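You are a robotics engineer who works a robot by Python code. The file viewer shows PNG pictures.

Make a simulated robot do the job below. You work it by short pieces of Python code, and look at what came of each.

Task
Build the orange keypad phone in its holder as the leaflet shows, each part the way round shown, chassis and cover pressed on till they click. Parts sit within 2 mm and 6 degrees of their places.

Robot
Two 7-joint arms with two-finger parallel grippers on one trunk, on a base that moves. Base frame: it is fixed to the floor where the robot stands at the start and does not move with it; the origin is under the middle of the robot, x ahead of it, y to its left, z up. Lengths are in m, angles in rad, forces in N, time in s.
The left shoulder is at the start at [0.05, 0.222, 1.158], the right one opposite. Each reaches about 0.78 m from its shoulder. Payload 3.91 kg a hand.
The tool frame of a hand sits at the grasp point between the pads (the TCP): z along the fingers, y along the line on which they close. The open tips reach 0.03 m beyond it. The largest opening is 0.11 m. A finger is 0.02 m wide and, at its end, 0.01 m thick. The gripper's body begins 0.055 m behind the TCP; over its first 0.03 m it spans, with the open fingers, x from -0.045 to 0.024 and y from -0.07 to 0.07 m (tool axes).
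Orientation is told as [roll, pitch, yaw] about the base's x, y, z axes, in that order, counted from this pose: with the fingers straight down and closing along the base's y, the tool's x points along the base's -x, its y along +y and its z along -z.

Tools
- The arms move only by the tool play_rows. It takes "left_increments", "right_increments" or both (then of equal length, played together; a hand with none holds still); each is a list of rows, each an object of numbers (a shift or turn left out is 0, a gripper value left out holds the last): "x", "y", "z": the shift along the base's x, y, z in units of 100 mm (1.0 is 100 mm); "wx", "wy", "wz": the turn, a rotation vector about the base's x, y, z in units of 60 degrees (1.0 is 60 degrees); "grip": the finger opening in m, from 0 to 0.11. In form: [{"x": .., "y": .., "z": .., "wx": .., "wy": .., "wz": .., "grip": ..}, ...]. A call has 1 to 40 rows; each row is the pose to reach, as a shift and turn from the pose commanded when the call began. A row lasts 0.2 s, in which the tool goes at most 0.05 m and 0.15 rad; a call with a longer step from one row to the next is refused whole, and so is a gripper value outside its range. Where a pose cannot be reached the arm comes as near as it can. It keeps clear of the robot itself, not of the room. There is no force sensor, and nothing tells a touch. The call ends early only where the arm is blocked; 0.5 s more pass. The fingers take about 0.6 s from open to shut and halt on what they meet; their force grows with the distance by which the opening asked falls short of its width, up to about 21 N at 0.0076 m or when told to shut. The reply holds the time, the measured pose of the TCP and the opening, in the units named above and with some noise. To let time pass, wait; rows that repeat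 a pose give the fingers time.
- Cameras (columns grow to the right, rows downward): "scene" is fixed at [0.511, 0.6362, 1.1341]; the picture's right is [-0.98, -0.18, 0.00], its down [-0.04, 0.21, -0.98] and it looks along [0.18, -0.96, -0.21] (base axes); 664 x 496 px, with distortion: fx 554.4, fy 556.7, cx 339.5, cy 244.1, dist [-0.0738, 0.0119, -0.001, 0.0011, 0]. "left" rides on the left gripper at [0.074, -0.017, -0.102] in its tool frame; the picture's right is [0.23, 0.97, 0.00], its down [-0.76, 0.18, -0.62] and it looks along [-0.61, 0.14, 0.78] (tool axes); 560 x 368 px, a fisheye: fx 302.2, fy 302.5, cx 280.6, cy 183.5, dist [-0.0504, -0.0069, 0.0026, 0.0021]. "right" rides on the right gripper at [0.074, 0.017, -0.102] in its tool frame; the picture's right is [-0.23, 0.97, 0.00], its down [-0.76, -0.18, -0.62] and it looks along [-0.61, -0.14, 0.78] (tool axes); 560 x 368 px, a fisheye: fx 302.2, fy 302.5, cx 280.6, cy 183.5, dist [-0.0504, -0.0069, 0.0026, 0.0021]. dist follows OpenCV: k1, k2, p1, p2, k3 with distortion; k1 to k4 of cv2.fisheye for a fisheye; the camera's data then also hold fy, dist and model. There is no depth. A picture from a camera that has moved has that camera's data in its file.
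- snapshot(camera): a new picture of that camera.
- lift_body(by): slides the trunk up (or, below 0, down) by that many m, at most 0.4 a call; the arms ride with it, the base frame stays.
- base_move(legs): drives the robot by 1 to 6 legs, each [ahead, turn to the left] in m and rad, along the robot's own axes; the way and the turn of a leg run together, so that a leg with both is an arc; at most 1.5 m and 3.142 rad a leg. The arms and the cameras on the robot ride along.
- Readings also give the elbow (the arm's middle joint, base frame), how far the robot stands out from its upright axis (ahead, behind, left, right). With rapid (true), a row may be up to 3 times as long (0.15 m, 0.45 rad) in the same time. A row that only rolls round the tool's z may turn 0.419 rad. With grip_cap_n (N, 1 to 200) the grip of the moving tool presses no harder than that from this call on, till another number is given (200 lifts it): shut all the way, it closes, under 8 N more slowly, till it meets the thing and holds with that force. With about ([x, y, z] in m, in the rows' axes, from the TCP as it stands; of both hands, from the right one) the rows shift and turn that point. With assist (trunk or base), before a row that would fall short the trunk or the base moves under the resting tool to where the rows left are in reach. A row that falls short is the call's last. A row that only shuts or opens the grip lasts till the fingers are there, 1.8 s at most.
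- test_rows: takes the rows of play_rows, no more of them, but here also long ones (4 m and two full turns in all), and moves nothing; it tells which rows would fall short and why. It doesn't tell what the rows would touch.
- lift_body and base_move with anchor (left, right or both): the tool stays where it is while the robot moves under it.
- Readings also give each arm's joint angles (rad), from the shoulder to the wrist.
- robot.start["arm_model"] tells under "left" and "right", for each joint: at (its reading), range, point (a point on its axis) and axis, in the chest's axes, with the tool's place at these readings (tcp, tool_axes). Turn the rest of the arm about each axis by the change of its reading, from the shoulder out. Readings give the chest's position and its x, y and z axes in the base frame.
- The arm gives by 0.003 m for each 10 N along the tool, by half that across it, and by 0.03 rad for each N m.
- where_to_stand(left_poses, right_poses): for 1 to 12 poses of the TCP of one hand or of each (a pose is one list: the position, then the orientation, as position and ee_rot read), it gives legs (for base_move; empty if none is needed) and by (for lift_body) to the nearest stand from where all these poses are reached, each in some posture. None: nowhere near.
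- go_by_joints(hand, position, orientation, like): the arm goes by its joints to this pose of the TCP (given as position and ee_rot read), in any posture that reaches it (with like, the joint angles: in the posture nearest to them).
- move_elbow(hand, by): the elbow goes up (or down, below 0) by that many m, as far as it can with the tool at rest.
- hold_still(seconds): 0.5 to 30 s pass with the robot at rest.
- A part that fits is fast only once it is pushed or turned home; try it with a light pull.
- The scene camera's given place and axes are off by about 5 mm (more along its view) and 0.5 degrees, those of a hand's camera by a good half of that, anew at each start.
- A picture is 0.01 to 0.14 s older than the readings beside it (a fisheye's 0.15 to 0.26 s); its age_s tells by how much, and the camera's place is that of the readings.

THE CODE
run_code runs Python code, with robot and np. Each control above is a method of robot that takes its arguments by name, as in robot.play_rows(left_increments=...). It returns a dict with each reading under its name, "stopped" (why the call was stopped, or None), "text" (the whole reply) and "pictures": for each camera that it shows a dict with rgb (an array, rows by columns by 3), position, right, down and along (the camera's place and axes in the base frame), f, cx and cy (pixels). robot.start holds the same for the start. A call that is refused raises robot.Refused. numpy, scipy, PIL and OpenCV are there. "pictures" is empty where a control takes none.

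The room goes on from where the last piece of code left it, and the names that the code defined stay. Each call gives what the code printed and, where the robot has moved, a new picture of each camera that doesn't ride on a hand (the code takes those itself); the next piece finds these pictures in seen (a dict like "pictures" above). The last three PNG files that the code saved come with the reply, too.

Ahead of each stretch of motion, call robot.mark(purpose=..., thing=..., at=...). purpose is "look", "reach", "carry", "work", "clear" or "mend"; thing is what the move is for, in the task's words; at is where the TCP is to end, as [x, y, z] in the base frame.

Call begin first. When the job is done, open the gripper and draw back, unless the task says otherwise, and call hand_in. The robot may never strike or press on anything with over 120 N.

Request:
begin()

```text
The code runs in /workdir/runs/start0.
t: 0.0
left_position: [0.4367, 0.0386, 1.0949]
left_ee_rot: [0.001, 0.0, 0.001]
left_finger_gap: 0.11
left_joint angles: [1.834, 0.332, -1.501, 1.541, -1.323, 1.731, -1.902]
left_elbow: [0.3297, 0.3004, 1.2341]
right_position: [0.2986, -0.2715, 1.1302]
right_ee_rot: [0.0, 0.001, 0.0]
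right_finger_gap: 0.11
right_joint angles: [-0.105, 2.159, 0.51, 2.201, -0.887, 1.496, -2.351]
right_elbow: [0.0849, -0.4651, 1.3265]
trunk travel left (down, up): [-0.4, 0.082]
robot x, y, heading: [-0.0011, 0.0002, 0.002]
stands out: [0.483, 0.293, 0.36, 0.538]
chest position: [0.0001, -0.0006, 1.1581]
chest axes: [[1.0, 0.0, 0.0], [0.0, 1.0, 0.0], [0.0, 0.0, 1.0]]
at 0 s; pictures: scene
```

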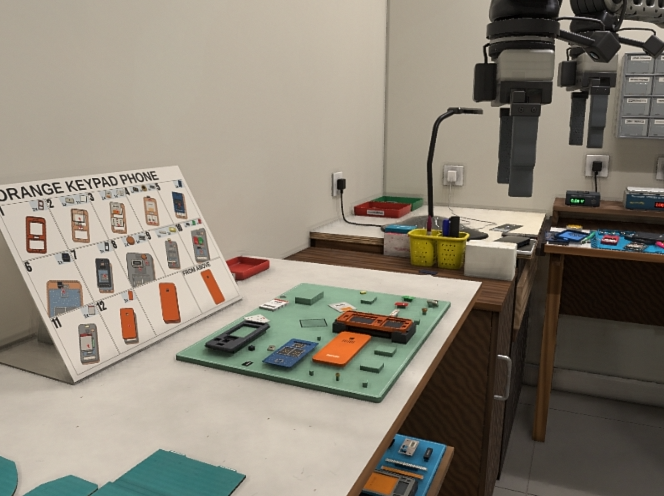

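```python
from PIL import Image
import cv2, json
print(robot.start.keys())
print(robot.start['arm_model'])
for c in ['scene','left','right']:
    r=robot.snapshot(camera=c)
    p=r['pictures'][c]
    print(c,{k:(v if k!='rgb' else v.shape) for k,v in p.items()})
    im=Image.fromarray(p['rgb'])
    im.resize((im.width*2,im.height*2),Image.LANCZOS).save(f'{c}.png')
```

```text
dict_keys(['stopped', 'text', 't', 'left_position', 'left_ee_rot', 'left_finger_gap', 'left_joint angles', 'left_elbow', 'right_position', 'right_ee_rot', 'right_finger_gap', 'right_joint angles', 'right_elbow', 'trunk travel left (down, up)', 'robot x, y, heading', 'stands out', 'chest position', 'chest axes', 'pictures', 'arm_model'])
{'left': {'at': [1.83434, 0.33161, -1.50063, 1.54113, -1.32348, 1.73102, -1.90328], 'range': [[-1.15192, 2.96706], [-0.40143, 2.56563], [-2.56563, 2.56563], [0.03491, 2.51327], [-2.86234, 2.86234], [-2.00713, 2.00713], [-3.00197, 3.00197]], 'point': [[0.05, 0.1578, 0.0], [0.05, 0.2222, 0.0], [0.1315, 0.2513, 0.022], [0.3276, 0.3003, 0.0764], [0.3753, 0.2214, 0.0959], [0.4385, 0.0386, 0.1271], [0.4385, 0.0386, 0.0721]], 'axis': [[0.0, -1.0, 0.0], [-0.2606, 0.0, 0.9655], [-0.9128, -0.3256, -0.2464], [0.282, -0.0663, -0.9571], [-0.3223, 0.9331, -0.1595], [0.9452, 0.3265, 0.0], [0.0, 0.0, 1.0]], 'slides': [False, False, False, False, False, False, False], 'tcp': [0.4385, 0.0386, -0.0629], 'tool_axes': [[-1.0, -0.0001, 0.0], [-0.0001, 1.0, 0.0], [0.0, 0.0, -1.0]]}, 'right': {'at': [-0.10542, 2.15932, 0.50911, 2.20121, -0.88733, 1.49592, -2.35078], 'range': [[-1.15192, 2.96706], [-0.40143, 2.56563], [-2.56563, 2.56563], [0.03491, 2.51327], [-2.86234, 2.86234], [-2.00713, 2.00713], [-3.00197, 3.00197]], 'point': [[0.05, -0.1578, 0.0], [0.05, -0.2222, 0.0], [0.0552, -0.2965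, 0.0493], [0.0856, -0.4643, 0.1705], [0.1619, -0.4093, 0.1763], [0.2993, -0.2704, 0.1618], [0.2993, -0.2704, 0.1068]], 'axis': [[0.0, -1.0, 0.0], [-0.9945, 0.0, 0.1052], [0.0584, -0.8317, 0.5521], [-0.4083, 0.4848, 0.7735], [0.7014, 0.7089, -0.0741], [-0.7108, 0.7034, 0.0003], [0.0003, 0.0008, -1.0]], 'slides': [False, False, False, False, False, False, False], 'tcp': [0.2994, -0.2703, -0.0282], 'tool_axes': [[-1.0, 0.0001, -0.0003], [0.0001, 1.0, 0.0008], [0.0003, 0.0008, -1.0]]}}
scene {'position': array([0.511 , 0.6362, 1.1341]), 'right': array([-0.9835, -0.1807,  0.    ]), 'down': array([-0.038 ,  0.207 , -0.9776]), 'along': array([ 0.1767, -0.9615, -0.2105]), 'f': 554.4, 'cx': 339.5, 'cy': 244.1, 'fy': 556.7, 'dist': array([-0.0738,  0.0119, -0.001 ,  0.0011,  0.    ]), 'model': 'radial', 'age_s': 0.115, 'rgb': (496, 664, 3)}
left {'position': array([0.3656, 0.0222, 1.1998]), 'right': array([-2.270e-01,  9.739e-01, -4.000e-04]), 'down': array([0.7626, 0.1781, 0.6219]), 'along': array([ 0.6057,  0.1408, -0.7832]), 'f': 302.2, 'cx': 280.6, 'cy': 183.5, 'fy': 302.5, 'dist': array([-0.0504, -0.0069,  0.0026,  0.0021]), 'model': 'fisheye', 'age_s': 0.189, 'rgb': (368, 560, 3)}
right {'position': array([ 0.2257, -0.2519,  1.2326]), 'right': array([0.2274, 0.9738, 0.0018]), 'down': array([ 0.76  , -0.1787,  0.6248]), 'along': array([ 0.6088, -0.1408, -0.7808]), 'f': 302.2, 'cx': 280.6, 'cy': 183.5, 'fy': 302.5, 'dist': array([-0.0504, -0.0069,  0.0026,  0.0021]), 'model': 'fisheye', 'age_s': 0.208, 'rgb': (368, 560, 3)}
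at 0 s; pictures: scene.png, left.png, right.png
```

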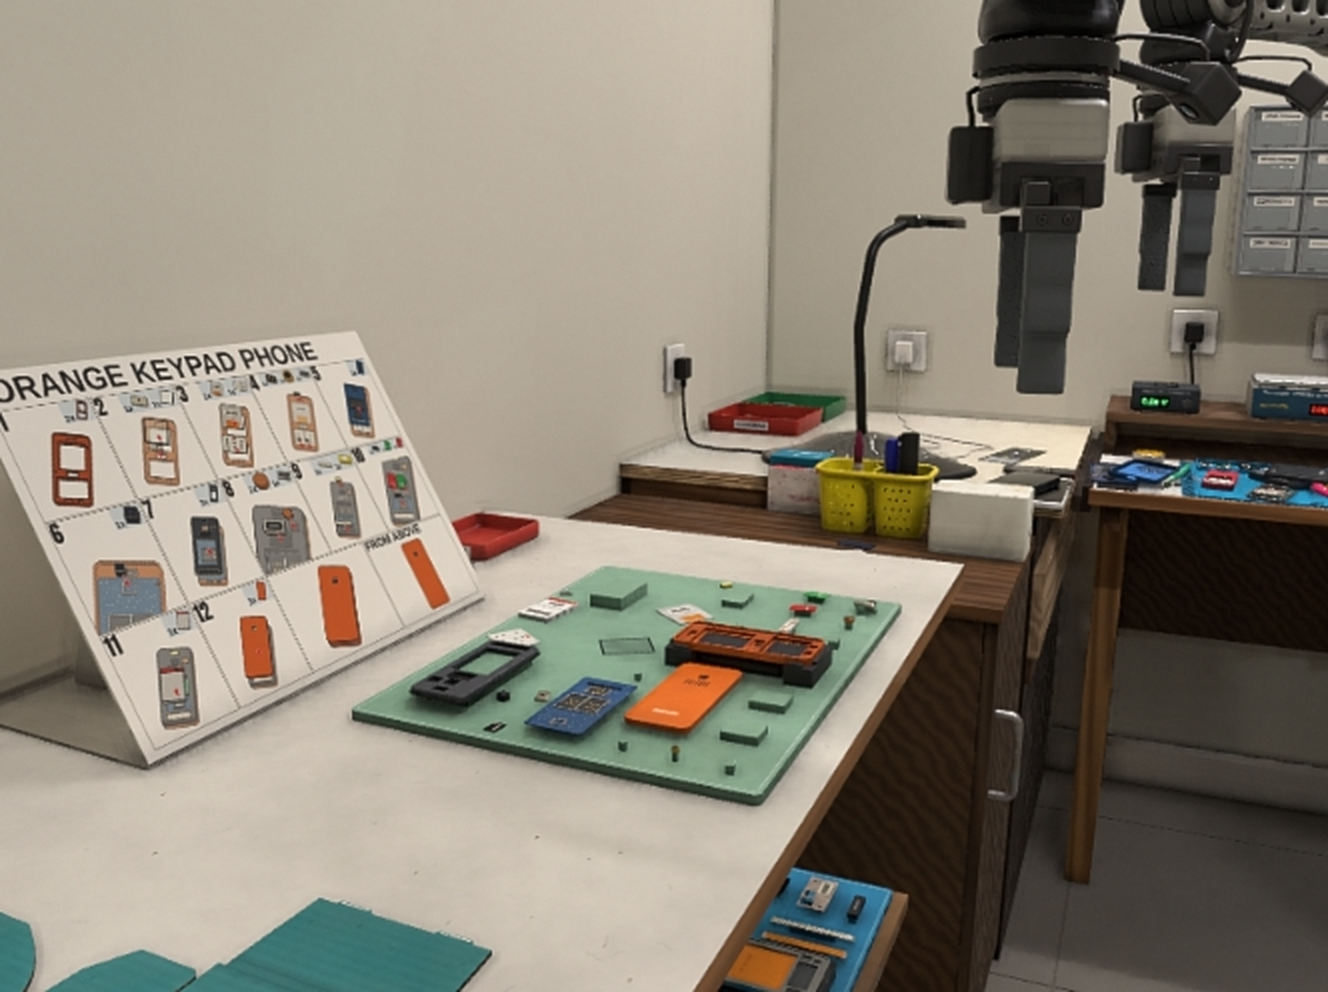

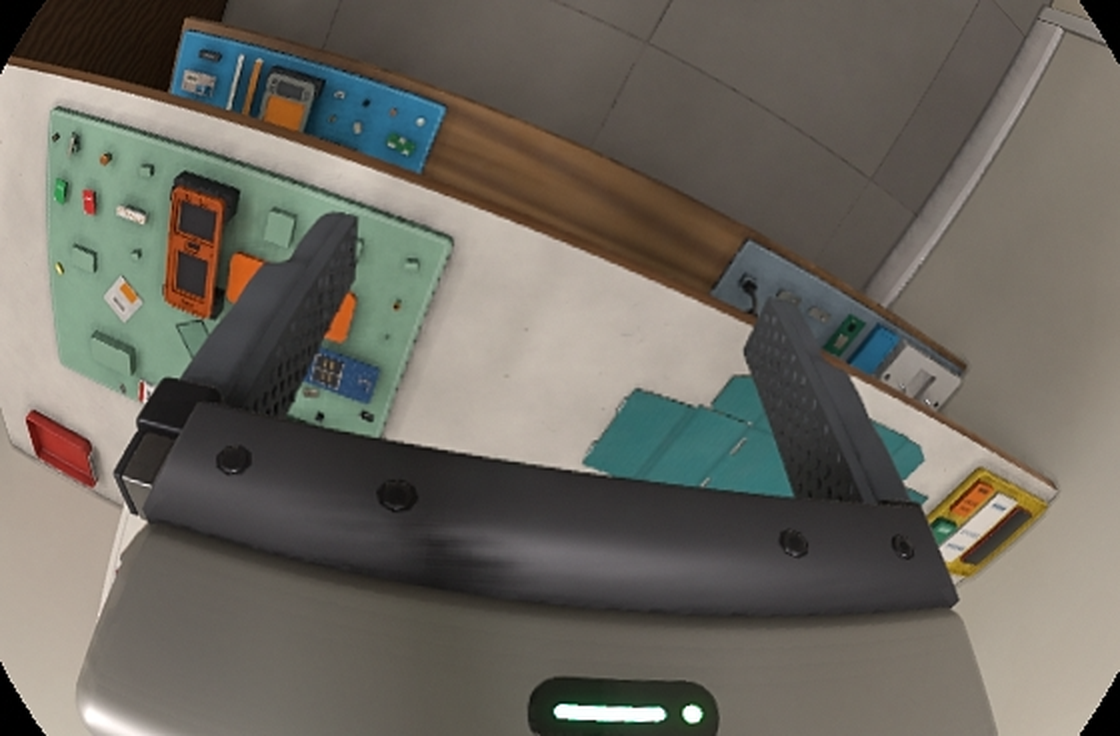

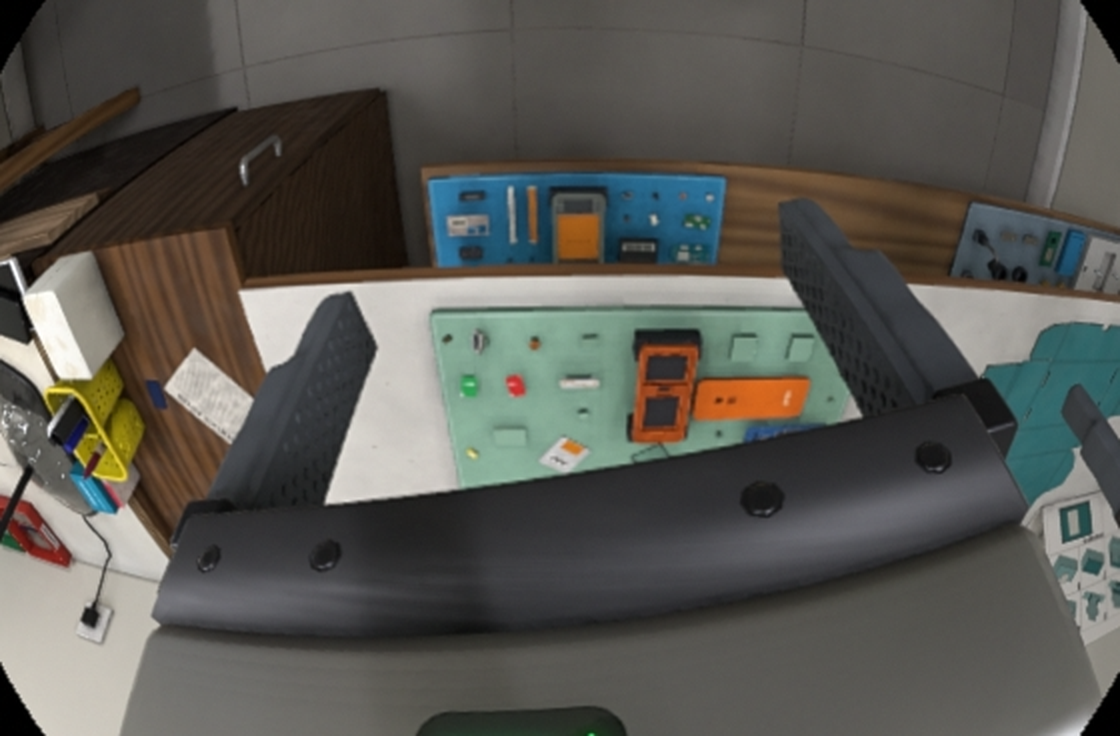

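```python
from scipy.spatial.transform import Rotation as Rot
def camK(p): return np.array([[p['f'],0,p['cx']],[0,p['fy'],p['cy']],[0,0,1.]])
def camR(p):
    R=np.stack([p['right'],p['down'],p['along']],1).astype(float)
    u,s,vt=np.linalg.svd(R); return u@vt
def rays(p,uv):
    uv=np.asarray(uv,float).reshape(-1,1,2)
    if p['model']=='fisheye': n=cv2.fisheye.undistortPoints(uv,camK(p),np.array(p['dist'],float))
    else: n=cv2.undistortPoints(uv,camK(p),np.array(p['dist'],float))
    n=n.reshape(-1,2); d=np.c_[n,np.ones(len(n))]@camR(p).T
    return d/np.linalg.norm(d,axis=1,keepdims=True)
def proj(p,P):
    P=np.asarray(P,float).reshape(-1,3); c=(P-p['position'])@camR(p)
    if p['model']=='fisheye':
        r=np.hypot(c[:,0],c[:,1]); th=np.arctan2(r,c[:,2]); k=p['dist']
        td=th*(1+k[0]*th**2+k[1]*th**4+k[2]*th**6+k[3]*th**8); s=td/np.maximum(r,1e-12)
        return np.c_[p['f']*c[:,0]*s+p['cx'],p['fy']*c[:,1]*s+p['cy']]
    x=c[:,0]/c[:,2]; y=c[:,1]/c[:,2]; k1,k2,p1,p2,k3=p['dist']; r2=x*x+y*y
    f=1+k1*r2+k2*r2**2+k3*r2**3
    return np.c_[p['f']*(x*f+2*p1*x*y+p2*(r2+2*x*x))+p['cx'],p['fy']*(y*f+p1*(r2+2*y*y)+2*p2*x*y)+p['cy']]
def onz(p,uv,z):
    d=rays(p,uv); t=(z-p['position'][2])/d[:,2]; return p['position']+d*t[:,None]
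def tri(obs):
    A=np.zeros((3,3)); b=np.zeros(3)
    for p,uv in obs:
        d=rays(p,uv)[0]; M=np.eye(3)-np.outer(d,d); A+=M; b+=M@p['position']
    X=np.linalg.solve(A,b)
    return X,[np.round(proj(p,X)[0]-np.array(uv),1) for p,uv in obs]
def snap(c,n=1):
    acc=None
    for i in range(n):
        p=robot.snapshot(camera=c)['pictures'][c]
        a=p['rgb'].astype(np.float32); acc=a if acc is None else acc+a
    p=dict(p); p['f32']=acc/n; p['rgb']=np.clip(acc/n+.5,0,255).astype(np.uint8); return p
def crop(p,box,s,name,rot=False):
    x0,y0,x1,y1=box
    a=p['rgb'][y0:y1,x0:x1]
    a=cv2.resize(a,None,fx=s,fy=s,interpolation=cv2.INTER_CUBIC)
    if rot: a=a[::-1,::-1]
    Image.fromarray(np.ascontiguousarray(a)).save(name)
S0=snap('scene',8); L0=snap('left',6); R0=snap('right',6)
crop(S0,(0,155,250,390),5,'a.png'); crop(S0,(165,270,465,410),5,'b.png')
print(tri([(S0,(450.5,301.5)),(R0,(216,155.5)),(L0,(26.5,53.5))]))
print(tri([(S0,(380,397)),(L0,(226,119))]))
print(tri([(S0,(481,282)),(R0,(121,145))]))
```

```text
(array([ 0.48676386, -0.42649855,  0.79143731]), [array([-1.5,  1.6]), array([2.1, 2.1]), array([-1.8, -3.2])])
(array([ 0.57749975, -0.01299561,  0.79394489]), [array([-0., -0.]), array([ 0., -0.])])
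(array([ 0.41246131, -0.61008903,  0.7857208 ]), [array([0.3, 0.2]), array([0. , 0.4])])
at 0 s; pictures: a.png, b.png
```

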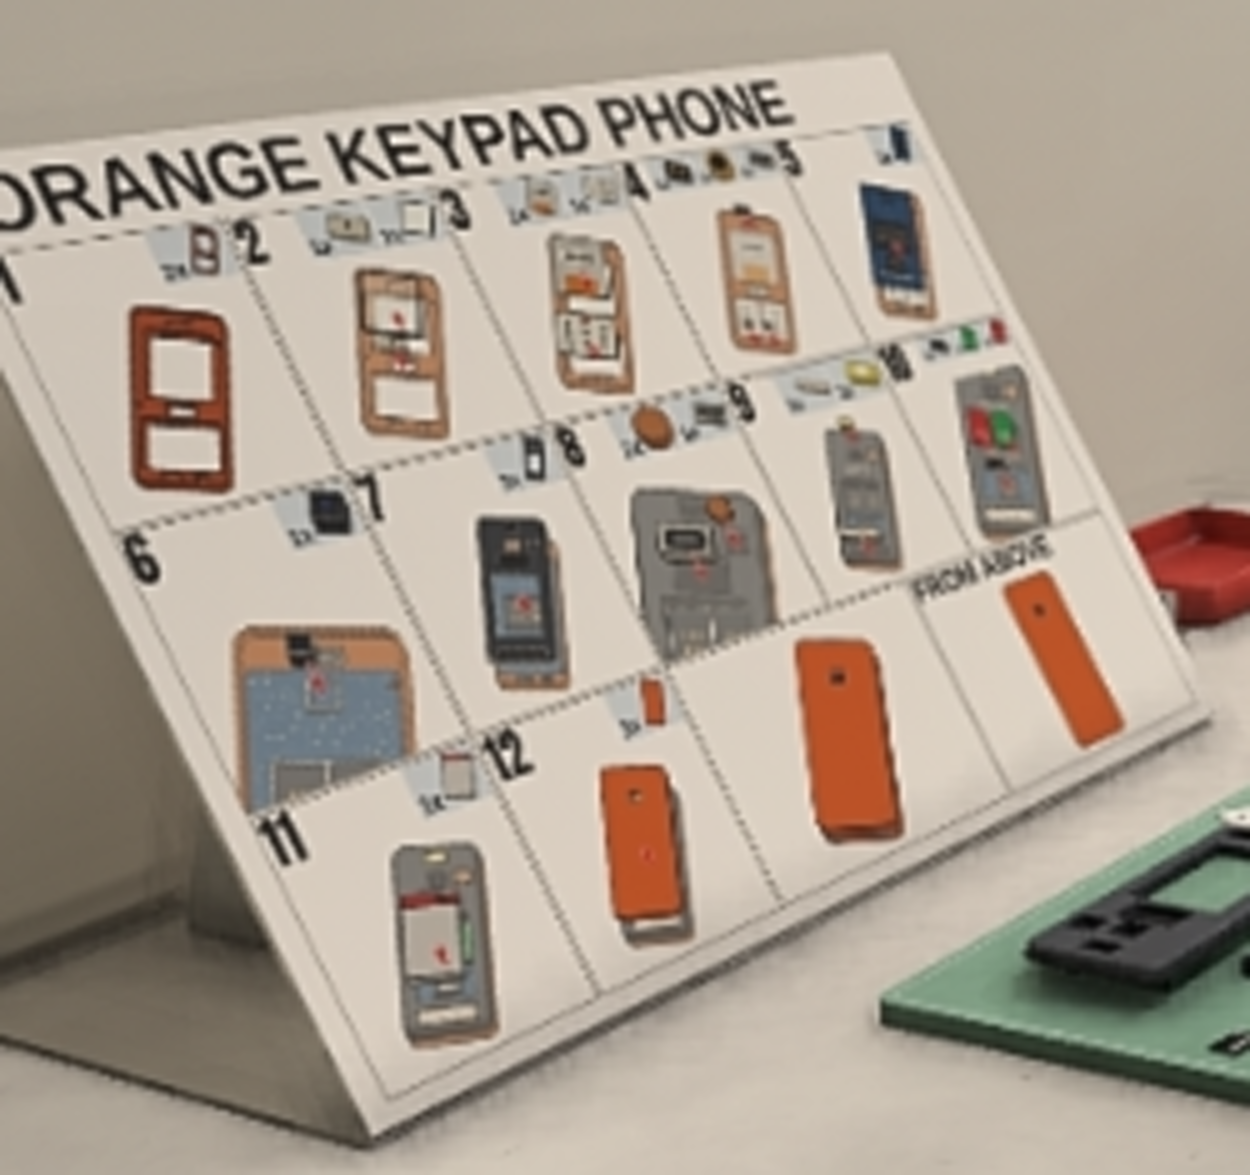

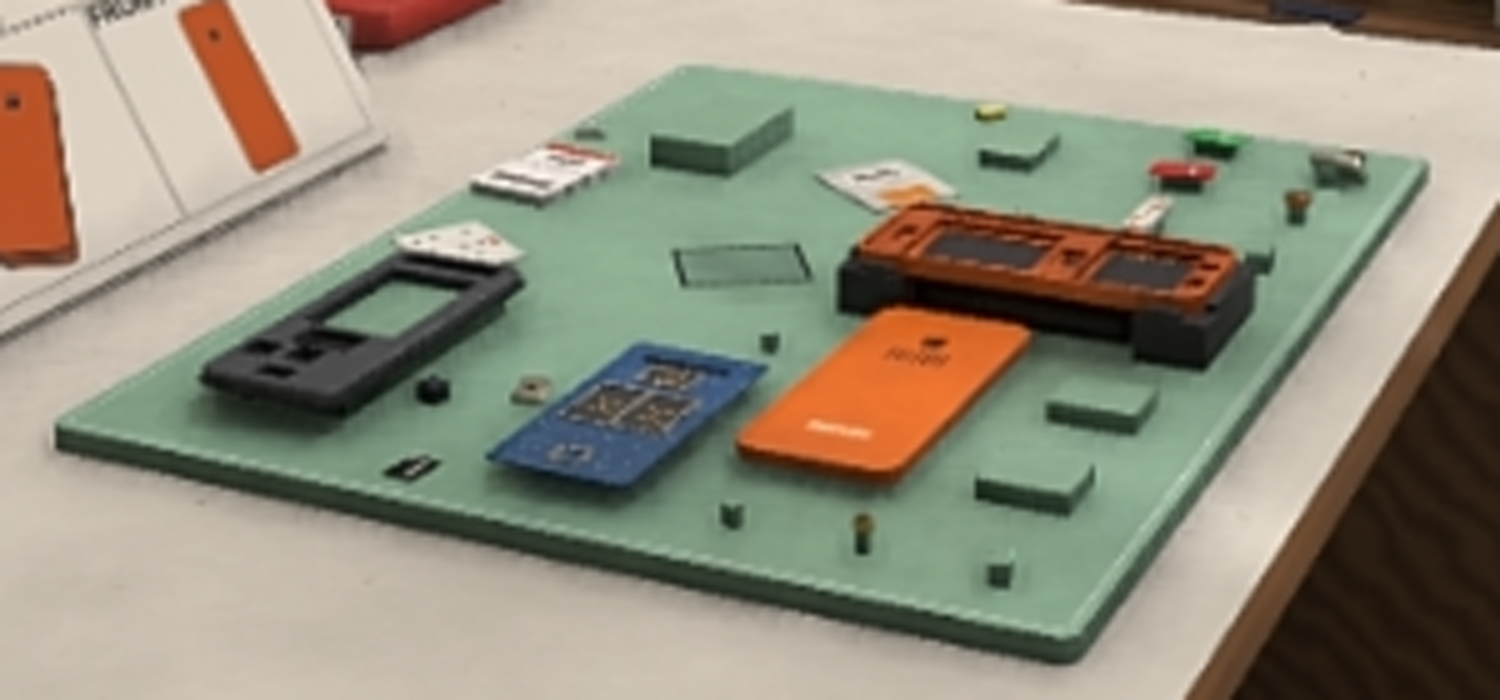

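```python
zt=0.786; zm=0.792
print('mat',onz(S0,[(450.5,301.5),(380,397),(176,354.5),(302,283)],zm))
print('leaf',onz(S0,[(75,384),(241,299)],zt))
print('holder',onz(S0,[(333,331),(406,343),(414,330)],zm))
def topview(p,c,ang,w,h,z,res,interp=cv2.INTER_CUBIC):
    # picture up = direction ang (rad, base yaw), picture right = ang-90deg
    u=np.array([np.cos(ang),np.sin(ang),0]); r=np.array([np.sin(ang),-np.cos(ang),0])
    W=int(round(w/res)); H=int(round(h/res))
    X,Y=np.meshgrid((np.arange(W)-W/2+.5)*res,(H/2-np.arange(H)-.5)*res)
    P=np.array([c[0],c[1],z])+X[...,None]*r+Y[...,None]*u
    uv=proj(p,P.reshape(-1,3)).reshape(H,W,2).astype(np.float32)
    return cv2.remap(p['rgb'],uv[...,0],uv[...,1],interp)
ang=np.radians(-12.4)
Image.fromarray(topview(S0,(0.68,-0.25),ang,0.55,0.42,zm+0.008,0.0005)).save('a.png')
Image.fromarray(topview(R0,(0.68,-0.25),ang,0.55,0.42,zm+0.008,0.0005)).save('b.png')
Image.fromarray(topview(L0,(0.68,-0.25),ang,0.55,0.42,zm+0.008,0.0005)).save('c.png')
```

```text
mat [[ 0.48376553 -0.43544664  0.792     ]
 [ 0.5778489  -0.01667357  0.792     ]
 [ 0.90005413 -0.09268467  0.792     ]
 [ 0.80618536 -0.51054927  0.792     ]]
leaf [[ 0.9986305   0.01876374  0.786     ]
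 [ 0.90562189 -0.39330307  0.786     ]]
holder [[ 0.68261188 -0.23636989  0.792     ]
 [ 0.55684034 -0.20510099  0.792     ]
 [ 0.54717343 -0.26557331  0.792     ]]
at 0 s; pictures: a.png, b.png, c.png
```

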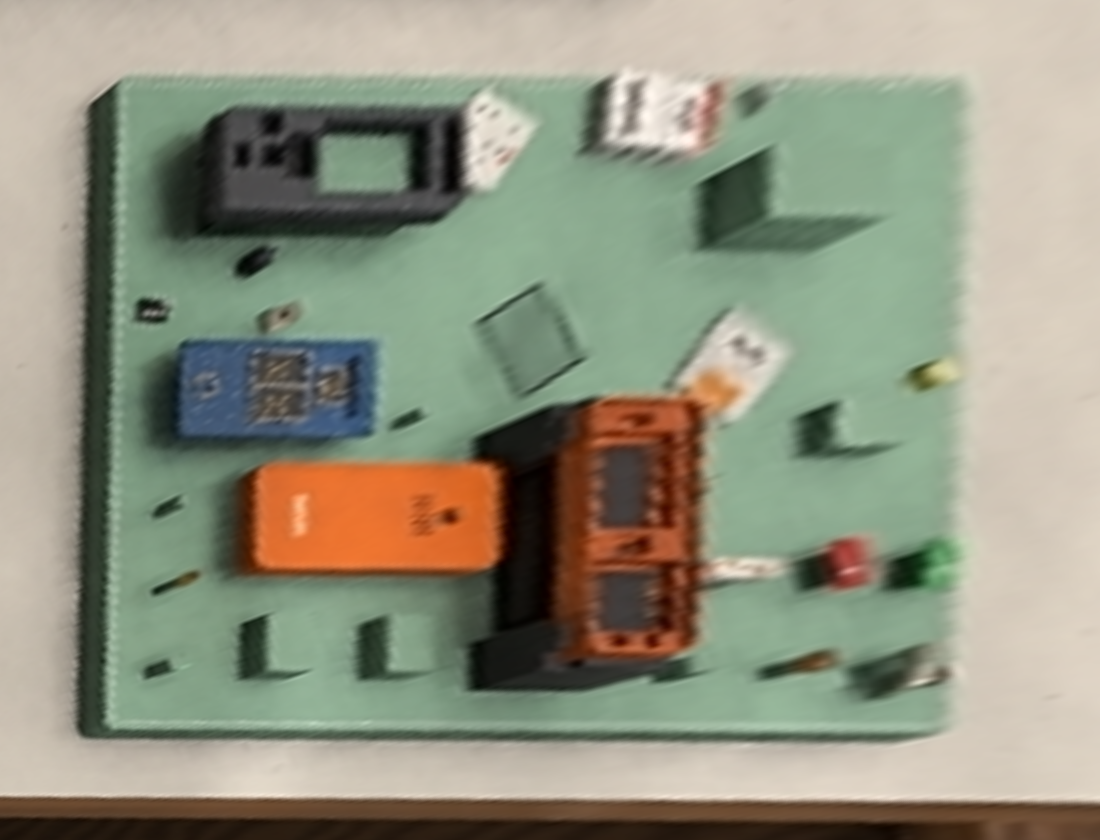

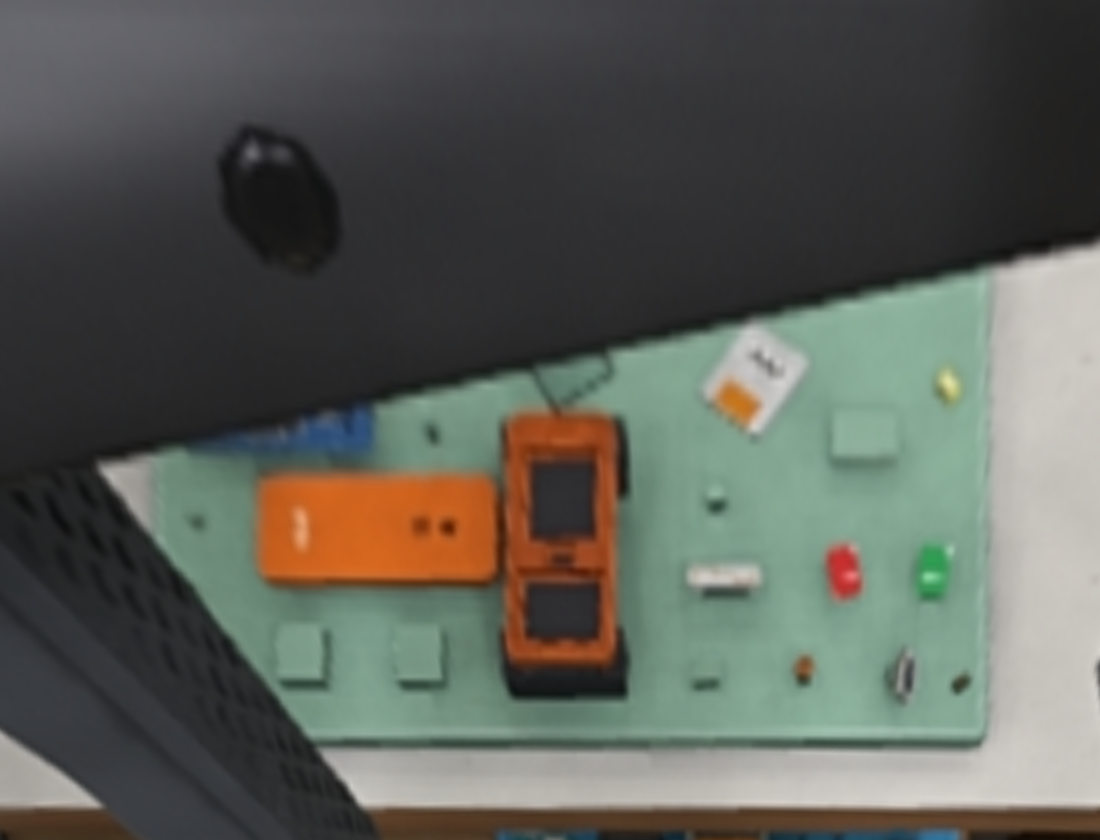

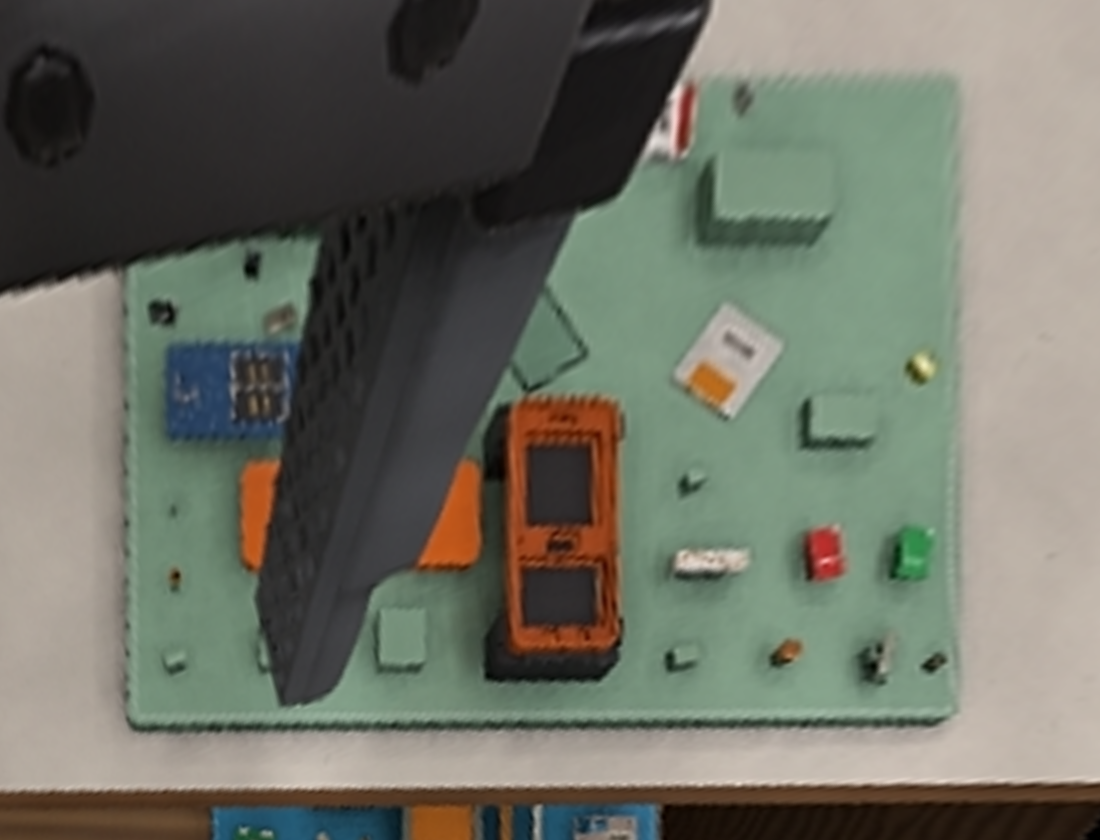

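```python
import time
print('shelf corner',tri([(S0,(453.5,447)),(R0,(211,83)),(L0,(93,9))]))
print('cab floor',onz(R0,[(192,45)],0.0), 'cab top', tri([(S0,(500,304)),(R0,(115,113))]))
print('table edge',onz(R0,[(121,145),(250,138),(380,138),(500,145)],0.786))
U=np.array([np.cos(ang),np.sin(ang),0]); Rr=np.array([np.sin(ang),-np.cos(ang),0])
def pix2w(x,y): return np.array([0.68,-0.25,0])+(x-550)*0.0005*Rr+(420-y)*0.0005*U
for n,(x,y) in dict(chassis=(330,165),keypad=(495,140),batt=(660,115),ear=(742,100),holder=(562,530),led=(925,370),mic=(175,580),usb=(935,662),edge=(562,800)).items(): print(n,pix2w(x,y).round(3))
lp=[list(pix2w(*q)[:2])+[0.83,0,0,ang] for q in [(330,165),(495,140),(562,430),(562,640),(175,580)]]
rp=[list(pix2w(*q)[:2])+[0.83,0,0,ang] for q in [(660,115),(742,100),(562,430),(562,640),(935,662)]]
r=robot.where_to_stand(left_poses=lp,right_poses=rp); print(r['text'])
```

```text
shelf corner (array([ 0.46123036, -0.50615177,  0.42320528]), [array([-1.1,  1.1]), array([1.3, 2.1]), array([-0.7, -2.8])])
cab floor [[ 0.3801333  -0.66627964  0.        ]] cab top (array([ 0.36354728, -0.63143914,  0.7286251 ]), [array([0.8, 0.4]), array([0. , 0.9])])
table edge [[ 0.41157195 -0.60940739  0.786     ]
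 [ 0.46510447 -0.36068079  0.786     ]
 [ 0.51379102 -0.13754851  0.786     ]
 [ 0.57876436  0.15383184  0.786     ]]
chassis [ 0.828 -0.17   0.   ]
keypad [ 0.823 -0.253  0.   ]
batt [ 0.817 -0.336  0.   ]
ear [ 0.816 -0.378  0.   ]
holder [ 0.625 -0.244  0.   ]
led [ 0.664 -0.438  0.   ]
mic [ 0.642 -0.05   0.   ]
usb [ 0.52  -0.412  0.   ]
edge [ 0.493 -0.215  0.   ]
legs: None
by: None
at 0 s; pictures: scene
```

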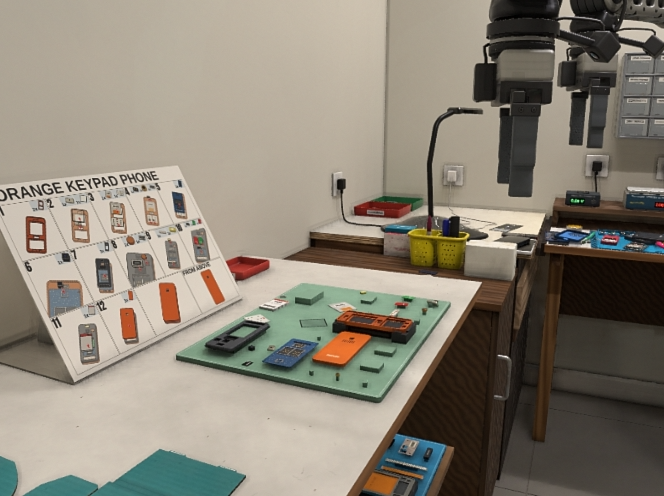

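```python
def P(q,z=0.83,yaw=0): return [float(v) for v in list(pix2w(*q)[:2])+[z,0,0,ang+yaw]]
for name,kw in dict(
 Lhold=dict(left_poses=[P((562,430)),P((562,640))]),
 Rhold=dict(right_poses=[P((562,430)),P((562,640))]),
 Lch=dict(left_poses=[P((330,165))]),
 Lkey=dict(left_poses=[P((495,140))]),
 Rbat=dict(right_poses=[P((660,115))]),
 Rear=dict(right_poses=[P((742,100))]),
 Lall=dict(left_poses=lp),Rall=dict(right_poses=rp),
 both=dict(left_poses=[P((330,165)),P((562,530))],right_poses=[P((660,115)),P((562,530))]),
 ).items():
    r=robot.where_to_stand(**kw); print(name,r['text'].replace('\n',' | '))
```

```text
Lhold legs: [[0.0, -1.107], [0.3354, 0.0], [0.0, 0.845]] | by: 0.0
Rhold legs: [[0.225, 0.0]] | by: 0.0
Lch legs: [[0.0, -0.321], [0.2372, 0.0], [0.0, -0.726]] | by: 0.0
Lkey legs: [[0.0, -0.321], [0.2372, 0.0], [0.0, -0.726]] | by: 0.0
Rbat legs: [[0.0, -0.321], [0.2372, 0.0], [0.0, 0.845]] | by: 0.0
Rear legs: [[0.0, -0.321], [0.2372, 0.0], [0.0, 0.845]] | by: -0.1
Lall legs: [[0.0, -0.321], [0.2372, 0.0], [0.0, -0.726]] | by: 0.0
Rall legs: [[0.0, -0.321], [0.2372, 0.0], [0.0, 0.845]] | by: 0.0
both legs: None | by: None
at 0 s; pictures: scene
```

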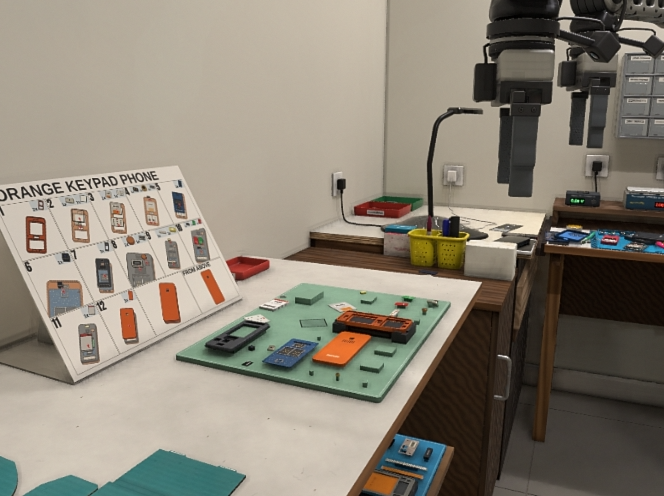

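```python
import pickle,os
print('desk leg',onz(S0,[(538,440)],0.0),'lamp base',onz(S0,[(432,232)],0.76))
PICS={'S0':S0,'L0':L0,'R0':R0}
th=np.radians(-57); xe=0.212; ye=xe*np.tan(th/2); chord=np.hypot(xe,ye); arc=chord*(th/2)/np.sin(th/2)
print(xe,ye,arc,'edge dist',(np.array([0.493,-0.215])-[xe,ye])@U[:2])
Rz=Rot.from_euler('z',th).as_matrix()
at=Rz@np.array([0.4367,0.0386,1.0949])+[xe,ye,0]
robot.mark(purpose='reach',thing='phone holder and parts mat',at=[float(v) for v in at])
r=robot.base_move(legs=[[float(arc),float(th)]])
print(r['text']); ST=r
```

```text
desk leg [[ 0.11608395 -1.28983825  0.        ]] lamp base [[ 0.53702018 -1.33328645  0.76      ]]
0.212 -0.11510660832334862 0.2514760799674555 edge dist 0.29589555035541454
t: 3.1
left_position: [0.4846, -0.4607, 1.0956]
left_ee_rot: [-0.002, 0.001, -0.994]
left_finger_gap: 0.11
left_joint angles: [1.834, 0.333, -1.501, 1.543, -1.325, 1.731, -1.902]
left_elbow: [0.6411, -0.2258, 1.2351]
right_position: [0.1497, -0.5142, 1.13]
right_ee_rot: [0.0, -0.001, -0.993]
right_finger_gap: 0.11
right_joint angles: [-0.105, 2.157, 0.508, 2.203, -0.888, 1.496, -2.351]
right_elbow: [-0.1315, -0.441, 1.3252]
trunk travel left (down, up): [-0.4, 0.082]
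robot x, y, heading: [0.2141, -0.1114, -0.995]
stands out: [0.483, 0.293, 0.361, 0.538]
chest position: [0.2128, -0.1144, 1.1576]
chest axes: [[0.546, -0.8378, 0.0003], [0.8378, 0.546, -0.0003], [0.0001, 0.0004, 1.0]]
at 3 s; pictures: scene
```

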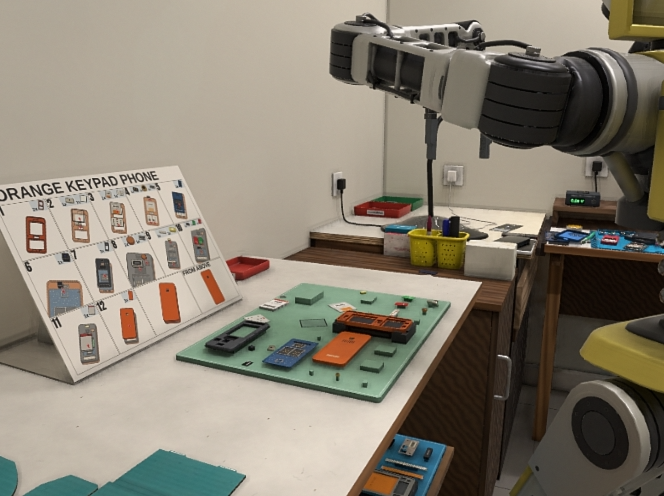

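```python
RD=np.diag([-1.,1,-1])
def e2R(e): return Rot.from_euler('xyz',e).as_matrix()@RD
def R2e(R): return Rot.from_matrix(R@RD).as_euler('xyz')
def state(n=10):
    ps={'left':[],'right':[]}; Rs={'left':[],'right':[]}; g={'left':[],'right':[]}
    for i in range(n):
        r=robot.snapshot(camera='scene')
        for h in ps:
            ps[h].append(r[h+'_position']); Rs[h].append(e2R(r[h+'_ee_rot'])); g[h].append(r[h+'_finger_gap'])
    return {h:dict(p=np.mean(ps[h],0),sd=np.std(ps[h],0),R=Rot.from_matrix(Rs[h]).mean().as_matrix(),g=np.mean(g[h]),q=r[h+'_joint angles']) for h in ps}
r=robot.snapshot(camera='left'); print(r.keys()); print(r['text'])
for i in range(4):
    r=robot.snapshot(camera='left'); p=r['pictures']['left']; print(p['position'],p['along'],r.get('left_position'),r.get('left_ee_rot'))
BL,BR=onz(S0,[(75,384),(241,299)],zt); w=(BR-BL)/np.linalg.norm(BR-BL)
d=rays(S0,(178,166))[0]; t=((BR-S0['position'])@w)/(d@w); TR=S0['position']+t*d
print('TR',TR,np.linalg.norm(TR-BR),np.degrees(np.arcsin((TR-BR)[2]/np.linalg.norm(TR-BR))))
L1=snap('left',4); crop(L1,(0,0,560,368),2,'a.png',True)
```

```text
dict_keys(['stopped', 'text', 'taken', 'pictures'])
taken
[ 0.4318 -0.4094  1.1986] [ 0.4489 -0.4308 -0.783 ] None None
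[ 0.4318 -0.4094  1.1986] [ 0.4489 -0.4308 -0.783 ] None None
[ 0.4318 -0.4094  1.1986] [ 0.4489 -0.4308 -0.783 ] None None
[ 0.4318 -0.4094  1.1986] [ 0.4489 -0.4308 -0.783 ] None None
TR [ 1.04381132 -0.42449414  1.05229826] 0.30163548297042986 61.98783923999692
at 3 s; pictures: a.png
```

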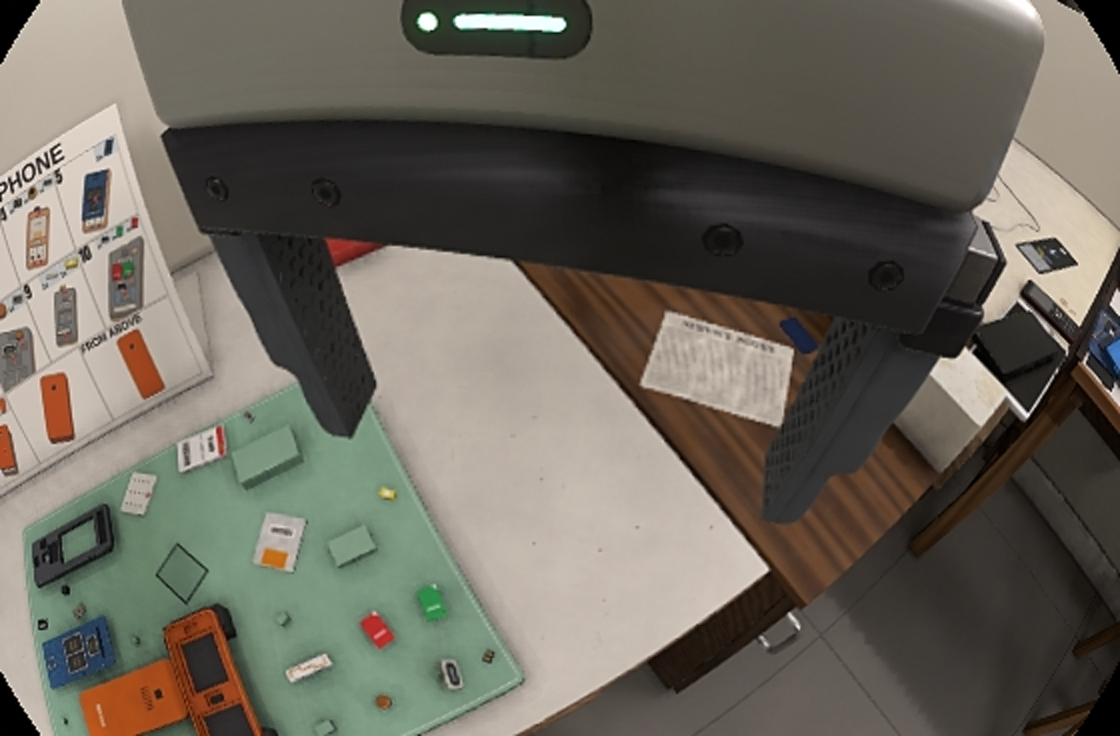

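```python
LV=(TR-BR)/np.linalg.norm(TR-BR); LW=w.copy(); LN=np.cross(LW,LV); print('leaf normal',LN)
CMD={h:np.r_[ST[h+'_position'],0,0,-0.995] for h in ['left','right']}   # x y z roll pitch yaw (yaw unwrapped)
GRIP={'left':0.11,'right':0.11}
LOG=[]
def rotd(a,b): return Rot.from_matrix(e2R(a[3:])@e2R(b[3:]).T).magnitude()
def plan(h,wps,blend=0.015,vmax=0.045,wmax=0.135,endslow=None):
    """wps: list of (pose6, grip or None[, step]) ; returns list of (pose6,grip)"""
    pts=[np.r_[CMD[h],GRIP[h]]]; vs=[]
    for wp in wps:
        g=wp[1] if len(wp)>1 and wp[1] is not None else pts[-1][6]
        pts.append(np.r_[wp[0],g]); vs.append(wp[2] if len(wp)>2 else vmax)
    pts=np.array(pts); dense=[pts[0]]; dv=[]
    def seg(a,b,v,n=60):
        for t in np.linspace(0,1,n+1)[1:]: dense.append(a+(b-a)*t); dv.append(v)
    cur=pts[0]
    for i in range(1,len(pts)):
        if i<len(pts)-1 and blend>0:
            l0=np.linalg.norm(pts[i,:3]-pts[i-1,:3]); l1=np.linalg.norm(pts[i+1,:3]-pts[i,:3])
            a=pts[i]+(pts[i-1]-pts[i])*min(0.45,blend/max(l0,1e-6)); b=pts[i]+(pts[i+1]-pts[i])*min(0.45,blend/max(l1,1e-6))
            seg(cur,a,vs[i-1])
            for t in np.linspace(0,1,31)[1:]: dense.append((1-t)**2*a+2*t*(1-t)*pts[i]+t*t*b); dv.append(vs[i-1]*(1-t)+vs[i]*t)
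            cur=b
        else: seg(cur,pts[i],vs[i-1]); cur=pts[i]
    dense=np.array(dense); dv=np.array(dv)
    Rs=Rot.from_euler('xyz',dense[:,3:6]); dth=(Rs[1:]*Rs[:-1].inv()).magnitude()
    ds=np.maximum(np.maximum(np.linalg.norm(np.diff(dense[:,:3],axis=0),axis=1)/dv,dth/wmax),np.abs(np.diff(dense[:,6]))/0.03)+1e-9
    s=np.r_[0,np.cumsum(ds)]; L=s[-1]
    n=int(np.ceil(L+(1.0 if L>1.5 else 0))); n=max(n,1)
    wts=np.ones(n)
    if n>=3: wts[0]=0.55; wts[-1]=0.45
    si=np.cumsum(wts)/wts.sum()*L
    out=np.stack([np.interp(si,s,dense[:,k]) for k in range(7)],1); out[-1]=pts[-1]
    return out
def torows(h,out,base=None):
    b=CMD[h] if base is None else base; R0_=e2R(b[3:6]); rows=[]; prev=np.zeros(3)
    for o in out:
        rv=Rot.from_matrix(e2R(o[3:6])@R0_.T).as_rotvec(); m=np.linalg.norm(rv)
        if m>1e-6:
            alt=rv*(m-2*np.pi)/m
            if np.linalg.norm(alt-prev)<np.linalg.norm(rv-prev): rv=alt
        prev=rv; d=(o[:3]-b[:3])/0.1; q=rv/np.radians(60)
        rows.append(dict(x=float(d[0]),y=float(d[1]),z=float(d[2]),wx=float(q[0]),wy=float(q[1]),wz=float(q[2]),grip=float(np.clip(o[6],0,0.11))))
    return rows
def test(h,wps,**k):
    out=plan(h,wps,**k)
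    if len(out)>40: out=out[np.unique(np.linspace(0,len(out)-1,40).round().astype(int))]
    r=robot.test_rows(**{h+'_increments':torows(h,out)}); print(len(out),'rows:',r['text'][:900]); return r
def play(h,out,**kw):
    global ST
    for i in range(0,len(out),40):
        o=out[i:i+40]
        r=robot.play_rows(**{h+'_increments':torows(h,o)},**kw); ST=r
        CMD[h]=o[-1][:6].copy(); GRIP[h]=float(o[-1][6])
        e=np.array(r[h+'_position'])-CMD[h][:3]; er=Rot.from_matrix(e2R(r[h+'_ee_rot'])@e2R(CMD[h][3:]).T).as_rotvec()
        LOG.append(dict(h=h,cmd=CMD[h].copy(),r={k:v for k,v in r.items() if k!='pictures'},pics={c:{k:v for k,v in p.items() if k!='rgb'} for c,p in r['pictures'].items()}))
        print(f"t={r['t']} n={len(o)} err mm {np.round(e*1000,1)} rot {np.round(er,3)} gap {r[h+'_finger_gap']} q {r[h+'_joint angles']} stopped={r['stopped']}")
        if r['stopped']: print(r['text']); break
    return r
def go(h,wps,cap=None,**k):
    kw={} if cap is None else dict(grip_cap_n=cap)
    return play(h,plan(h,wps,**k),**kw)
def mark(p,t,at): robot.mark(purpose=p,thing=t,at=[float(v) for v in at[:3]])
CAMT={'left':np.array([0.074,-0.017,-0.102]),'right':np.array([0.074,0.017,-0.102])}
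def leafpose(u,v,dist,pitch=80,extra=18):
    # camera looks at leaflet point (u,v) along a ray 'extra' deg off the tool axis
    yaw=np.arctan2(-LN[1],-LN[0])+np.pi; e=np.array([0,np.radians(pitch),yaw]); R=e2R(e)
    ray=R@np.array([-np.sin(np.radians(extra)),0.06,np.cos(np.radians(extra))]); ray/=np.linalg.norm(ray)
    cam=BL+LW*u+LV*v-ray*dist; tcp=cam-R@CAMT['left']
    tips=[tcp+R@np.array([x,y,0.03]) for x in(-.01,.01) for y in(-.065,.065)]
    body=[tcp+R@np.array([-0.06,y,z]) for y in(-.07,.07) for z in(-0.055,-0.2)]
    print('tcp',tcp.round(3),'tip clear',round(min((t-BL)@LN for t in tips),3),'lowest',round(min(t[2] for t in tips+body),3))
    return np.r_[tcp,e]
P_over=leafpose(0.21,0.135,0.36,pitch=68)
PA=leafpose(0.135,0.225,0.175); PB=leafpose(0.30,0.225,0.175); PC=leafpose(0.30,0.135,0.18,pitch=70); PD=leafpose(0.125,0.125,0.18,pitch=70)
P_mat=np.array([0.60,-0.30,1.02,0,0.15,np.radians(77.6)])
test('left',[(P_mat,),(P_over,),(PA,),(PB,),(PC,),(PD,)])
```

```text
leaf normal [-0.86118346  0.19437982  0.46965895]
tcp [ 0.812 -0.15   1.029] tip clear 0.211 lowest 0.994
tcp [ 1.006 -0.128  0.976] tip clear 0.023 lowest 0.927
tcp [ 0.969 -0.289  0.976] tip clear 0.023 lowest 0.927
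tcp [ 0.924 -0.278  0.911] tip clear 0.035 lowest 0.874
tcp [ 0.958 -0.107  0.903] tip clear 0.035 lowest 0.865
40 rows: left hand would fall short: row 28, 29, 30, 31, 32, 33, 34, 35, 36, 37, 38, 39, 40 (row 28: joint 4, 5 at its end (1 is at the shoulder); short by 0.022 m and 0.192 rad; another posture of the arm reaches the last pose; with assist the robot looks for a place from which the rows are in reach)
at 3 s; pictures: scene
```

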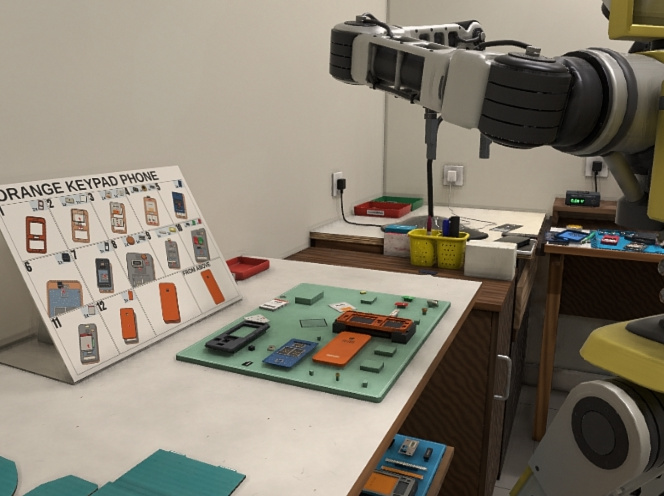

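```python
def leafpose(u,v,dist,pitch=-44,extra=20,dyaw=0):
    yaw=np.arctan2(-LN[1],-LN[0])+np.radians(dyaw); e=np.array([0,np.radians(pitch),yaw]); R=e2R(e)
    ray=R@np.array([-np.sin(np.radians(extra)),0.11,np.cos(np.radians(extra))]); ray/=np.linalg.norm(ray)
    cam=BL+LW*u+LV*v-ray*dist; tcp=cam-R@CAMT['left']
    tips=[tcp+R@np.array([x,y,0.03]) for x in(-.01,.01) for y in(-.065,.065)]
    body=[tcp+R@np.array([x,y,z]) for x in (-0.06,0.09) for y in(-.07,.07) for z in(-0.055,-0.2)]
    print('tcp',tcp.round(3),'tip clear',round(min((t-BL)@LN for t in tips),3),'body',round(min((t-BL)@LN for t in body),3),'lowest',round(min(t[2] for t in tips+body),3))
    return np.r_[tcp,e]
P_over=leafpose(0.21,0.13,0.30)
PA=leafpose(0.135,0.222,0.18); PB=leafpose(0.30,0.222,0.18); PC=leafpose(0.30,0.125,0.18); PD=leafpose(0.125,0.10,0.19)
P_mat=np.array([0.66,-0.25,0.99,0,0.15,np.radians(-12.4)])
test('left',[(P_over,),(PB,),(PA,),(PD,),(PC,)])
test('left',[(PB,),(PA,),(PD,),(PC,)])
```

```text
tcp [ 0.868 -0.183  1.01 ] tip clear 0.147 body 0.212 lowest 0.981
tcp [ 1.034 -0.13   1.038] tip clear 0.027 body 0.093 lowest 1.01
tcp [ 0.998 -0.291  1.038] tip clear 0.027 body 0.093 lowest 1.01
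tcp [ 0.953 -0.281  0.953] tip clear 0.027 body 0.093 lowest 0.924
tcp [ 0.972 -0.107  0.935] tip clear 0.037 body 0.103 lowest 0.907
26 rows: every row is in reach
24 rows: every row is in reach
at 3 s; pictures: scene
```

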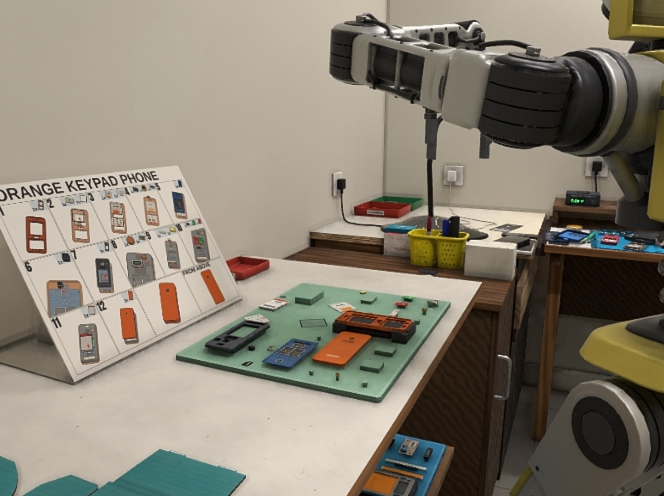

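```python
P_mat=np.array([0.665,-0.27,0.96,0,0.12,np.radians(-22)])
mark('look','parts on the mat',P_mat)
r=go('left',[(P_mat,)])
print(r['pictures'].keys())
def look(name,c='left',n=5,show=2):
    p=snap(c,n); p['cmd']=CMD[c].copy() if c in CMD else None; p['st']={k:v for k,v in ST.items() if k!='pictures'}
    PICS[name]=p
    with open(f'pic_{name}.pkl','wb') as f: pickle.dump(p,f)
    if show: crop(p,(0,0,p['rgb'].shape[1],p['rgb'].shape[0]),show,f'{name}.png',c!='scene')
    return p
p=look('M1',show=2.5)
Image.fromarray(topview(p,(0.68,-0.25),ang,0.46,0.38,zm+0.002,0.00033)).save('a.png')
```

```text
t=5.0 n=8 err mm [-0.9 -1.3 -1.5] rot [ 0.     0.003 -0.002] gap 0.11 q [1.593, 1.208, -1.63, 1.976, -1.459, 1.555, -1.768] stopped=None
dict_keys([])
at 5 s; pictures: scene, M1.png, a.png
```

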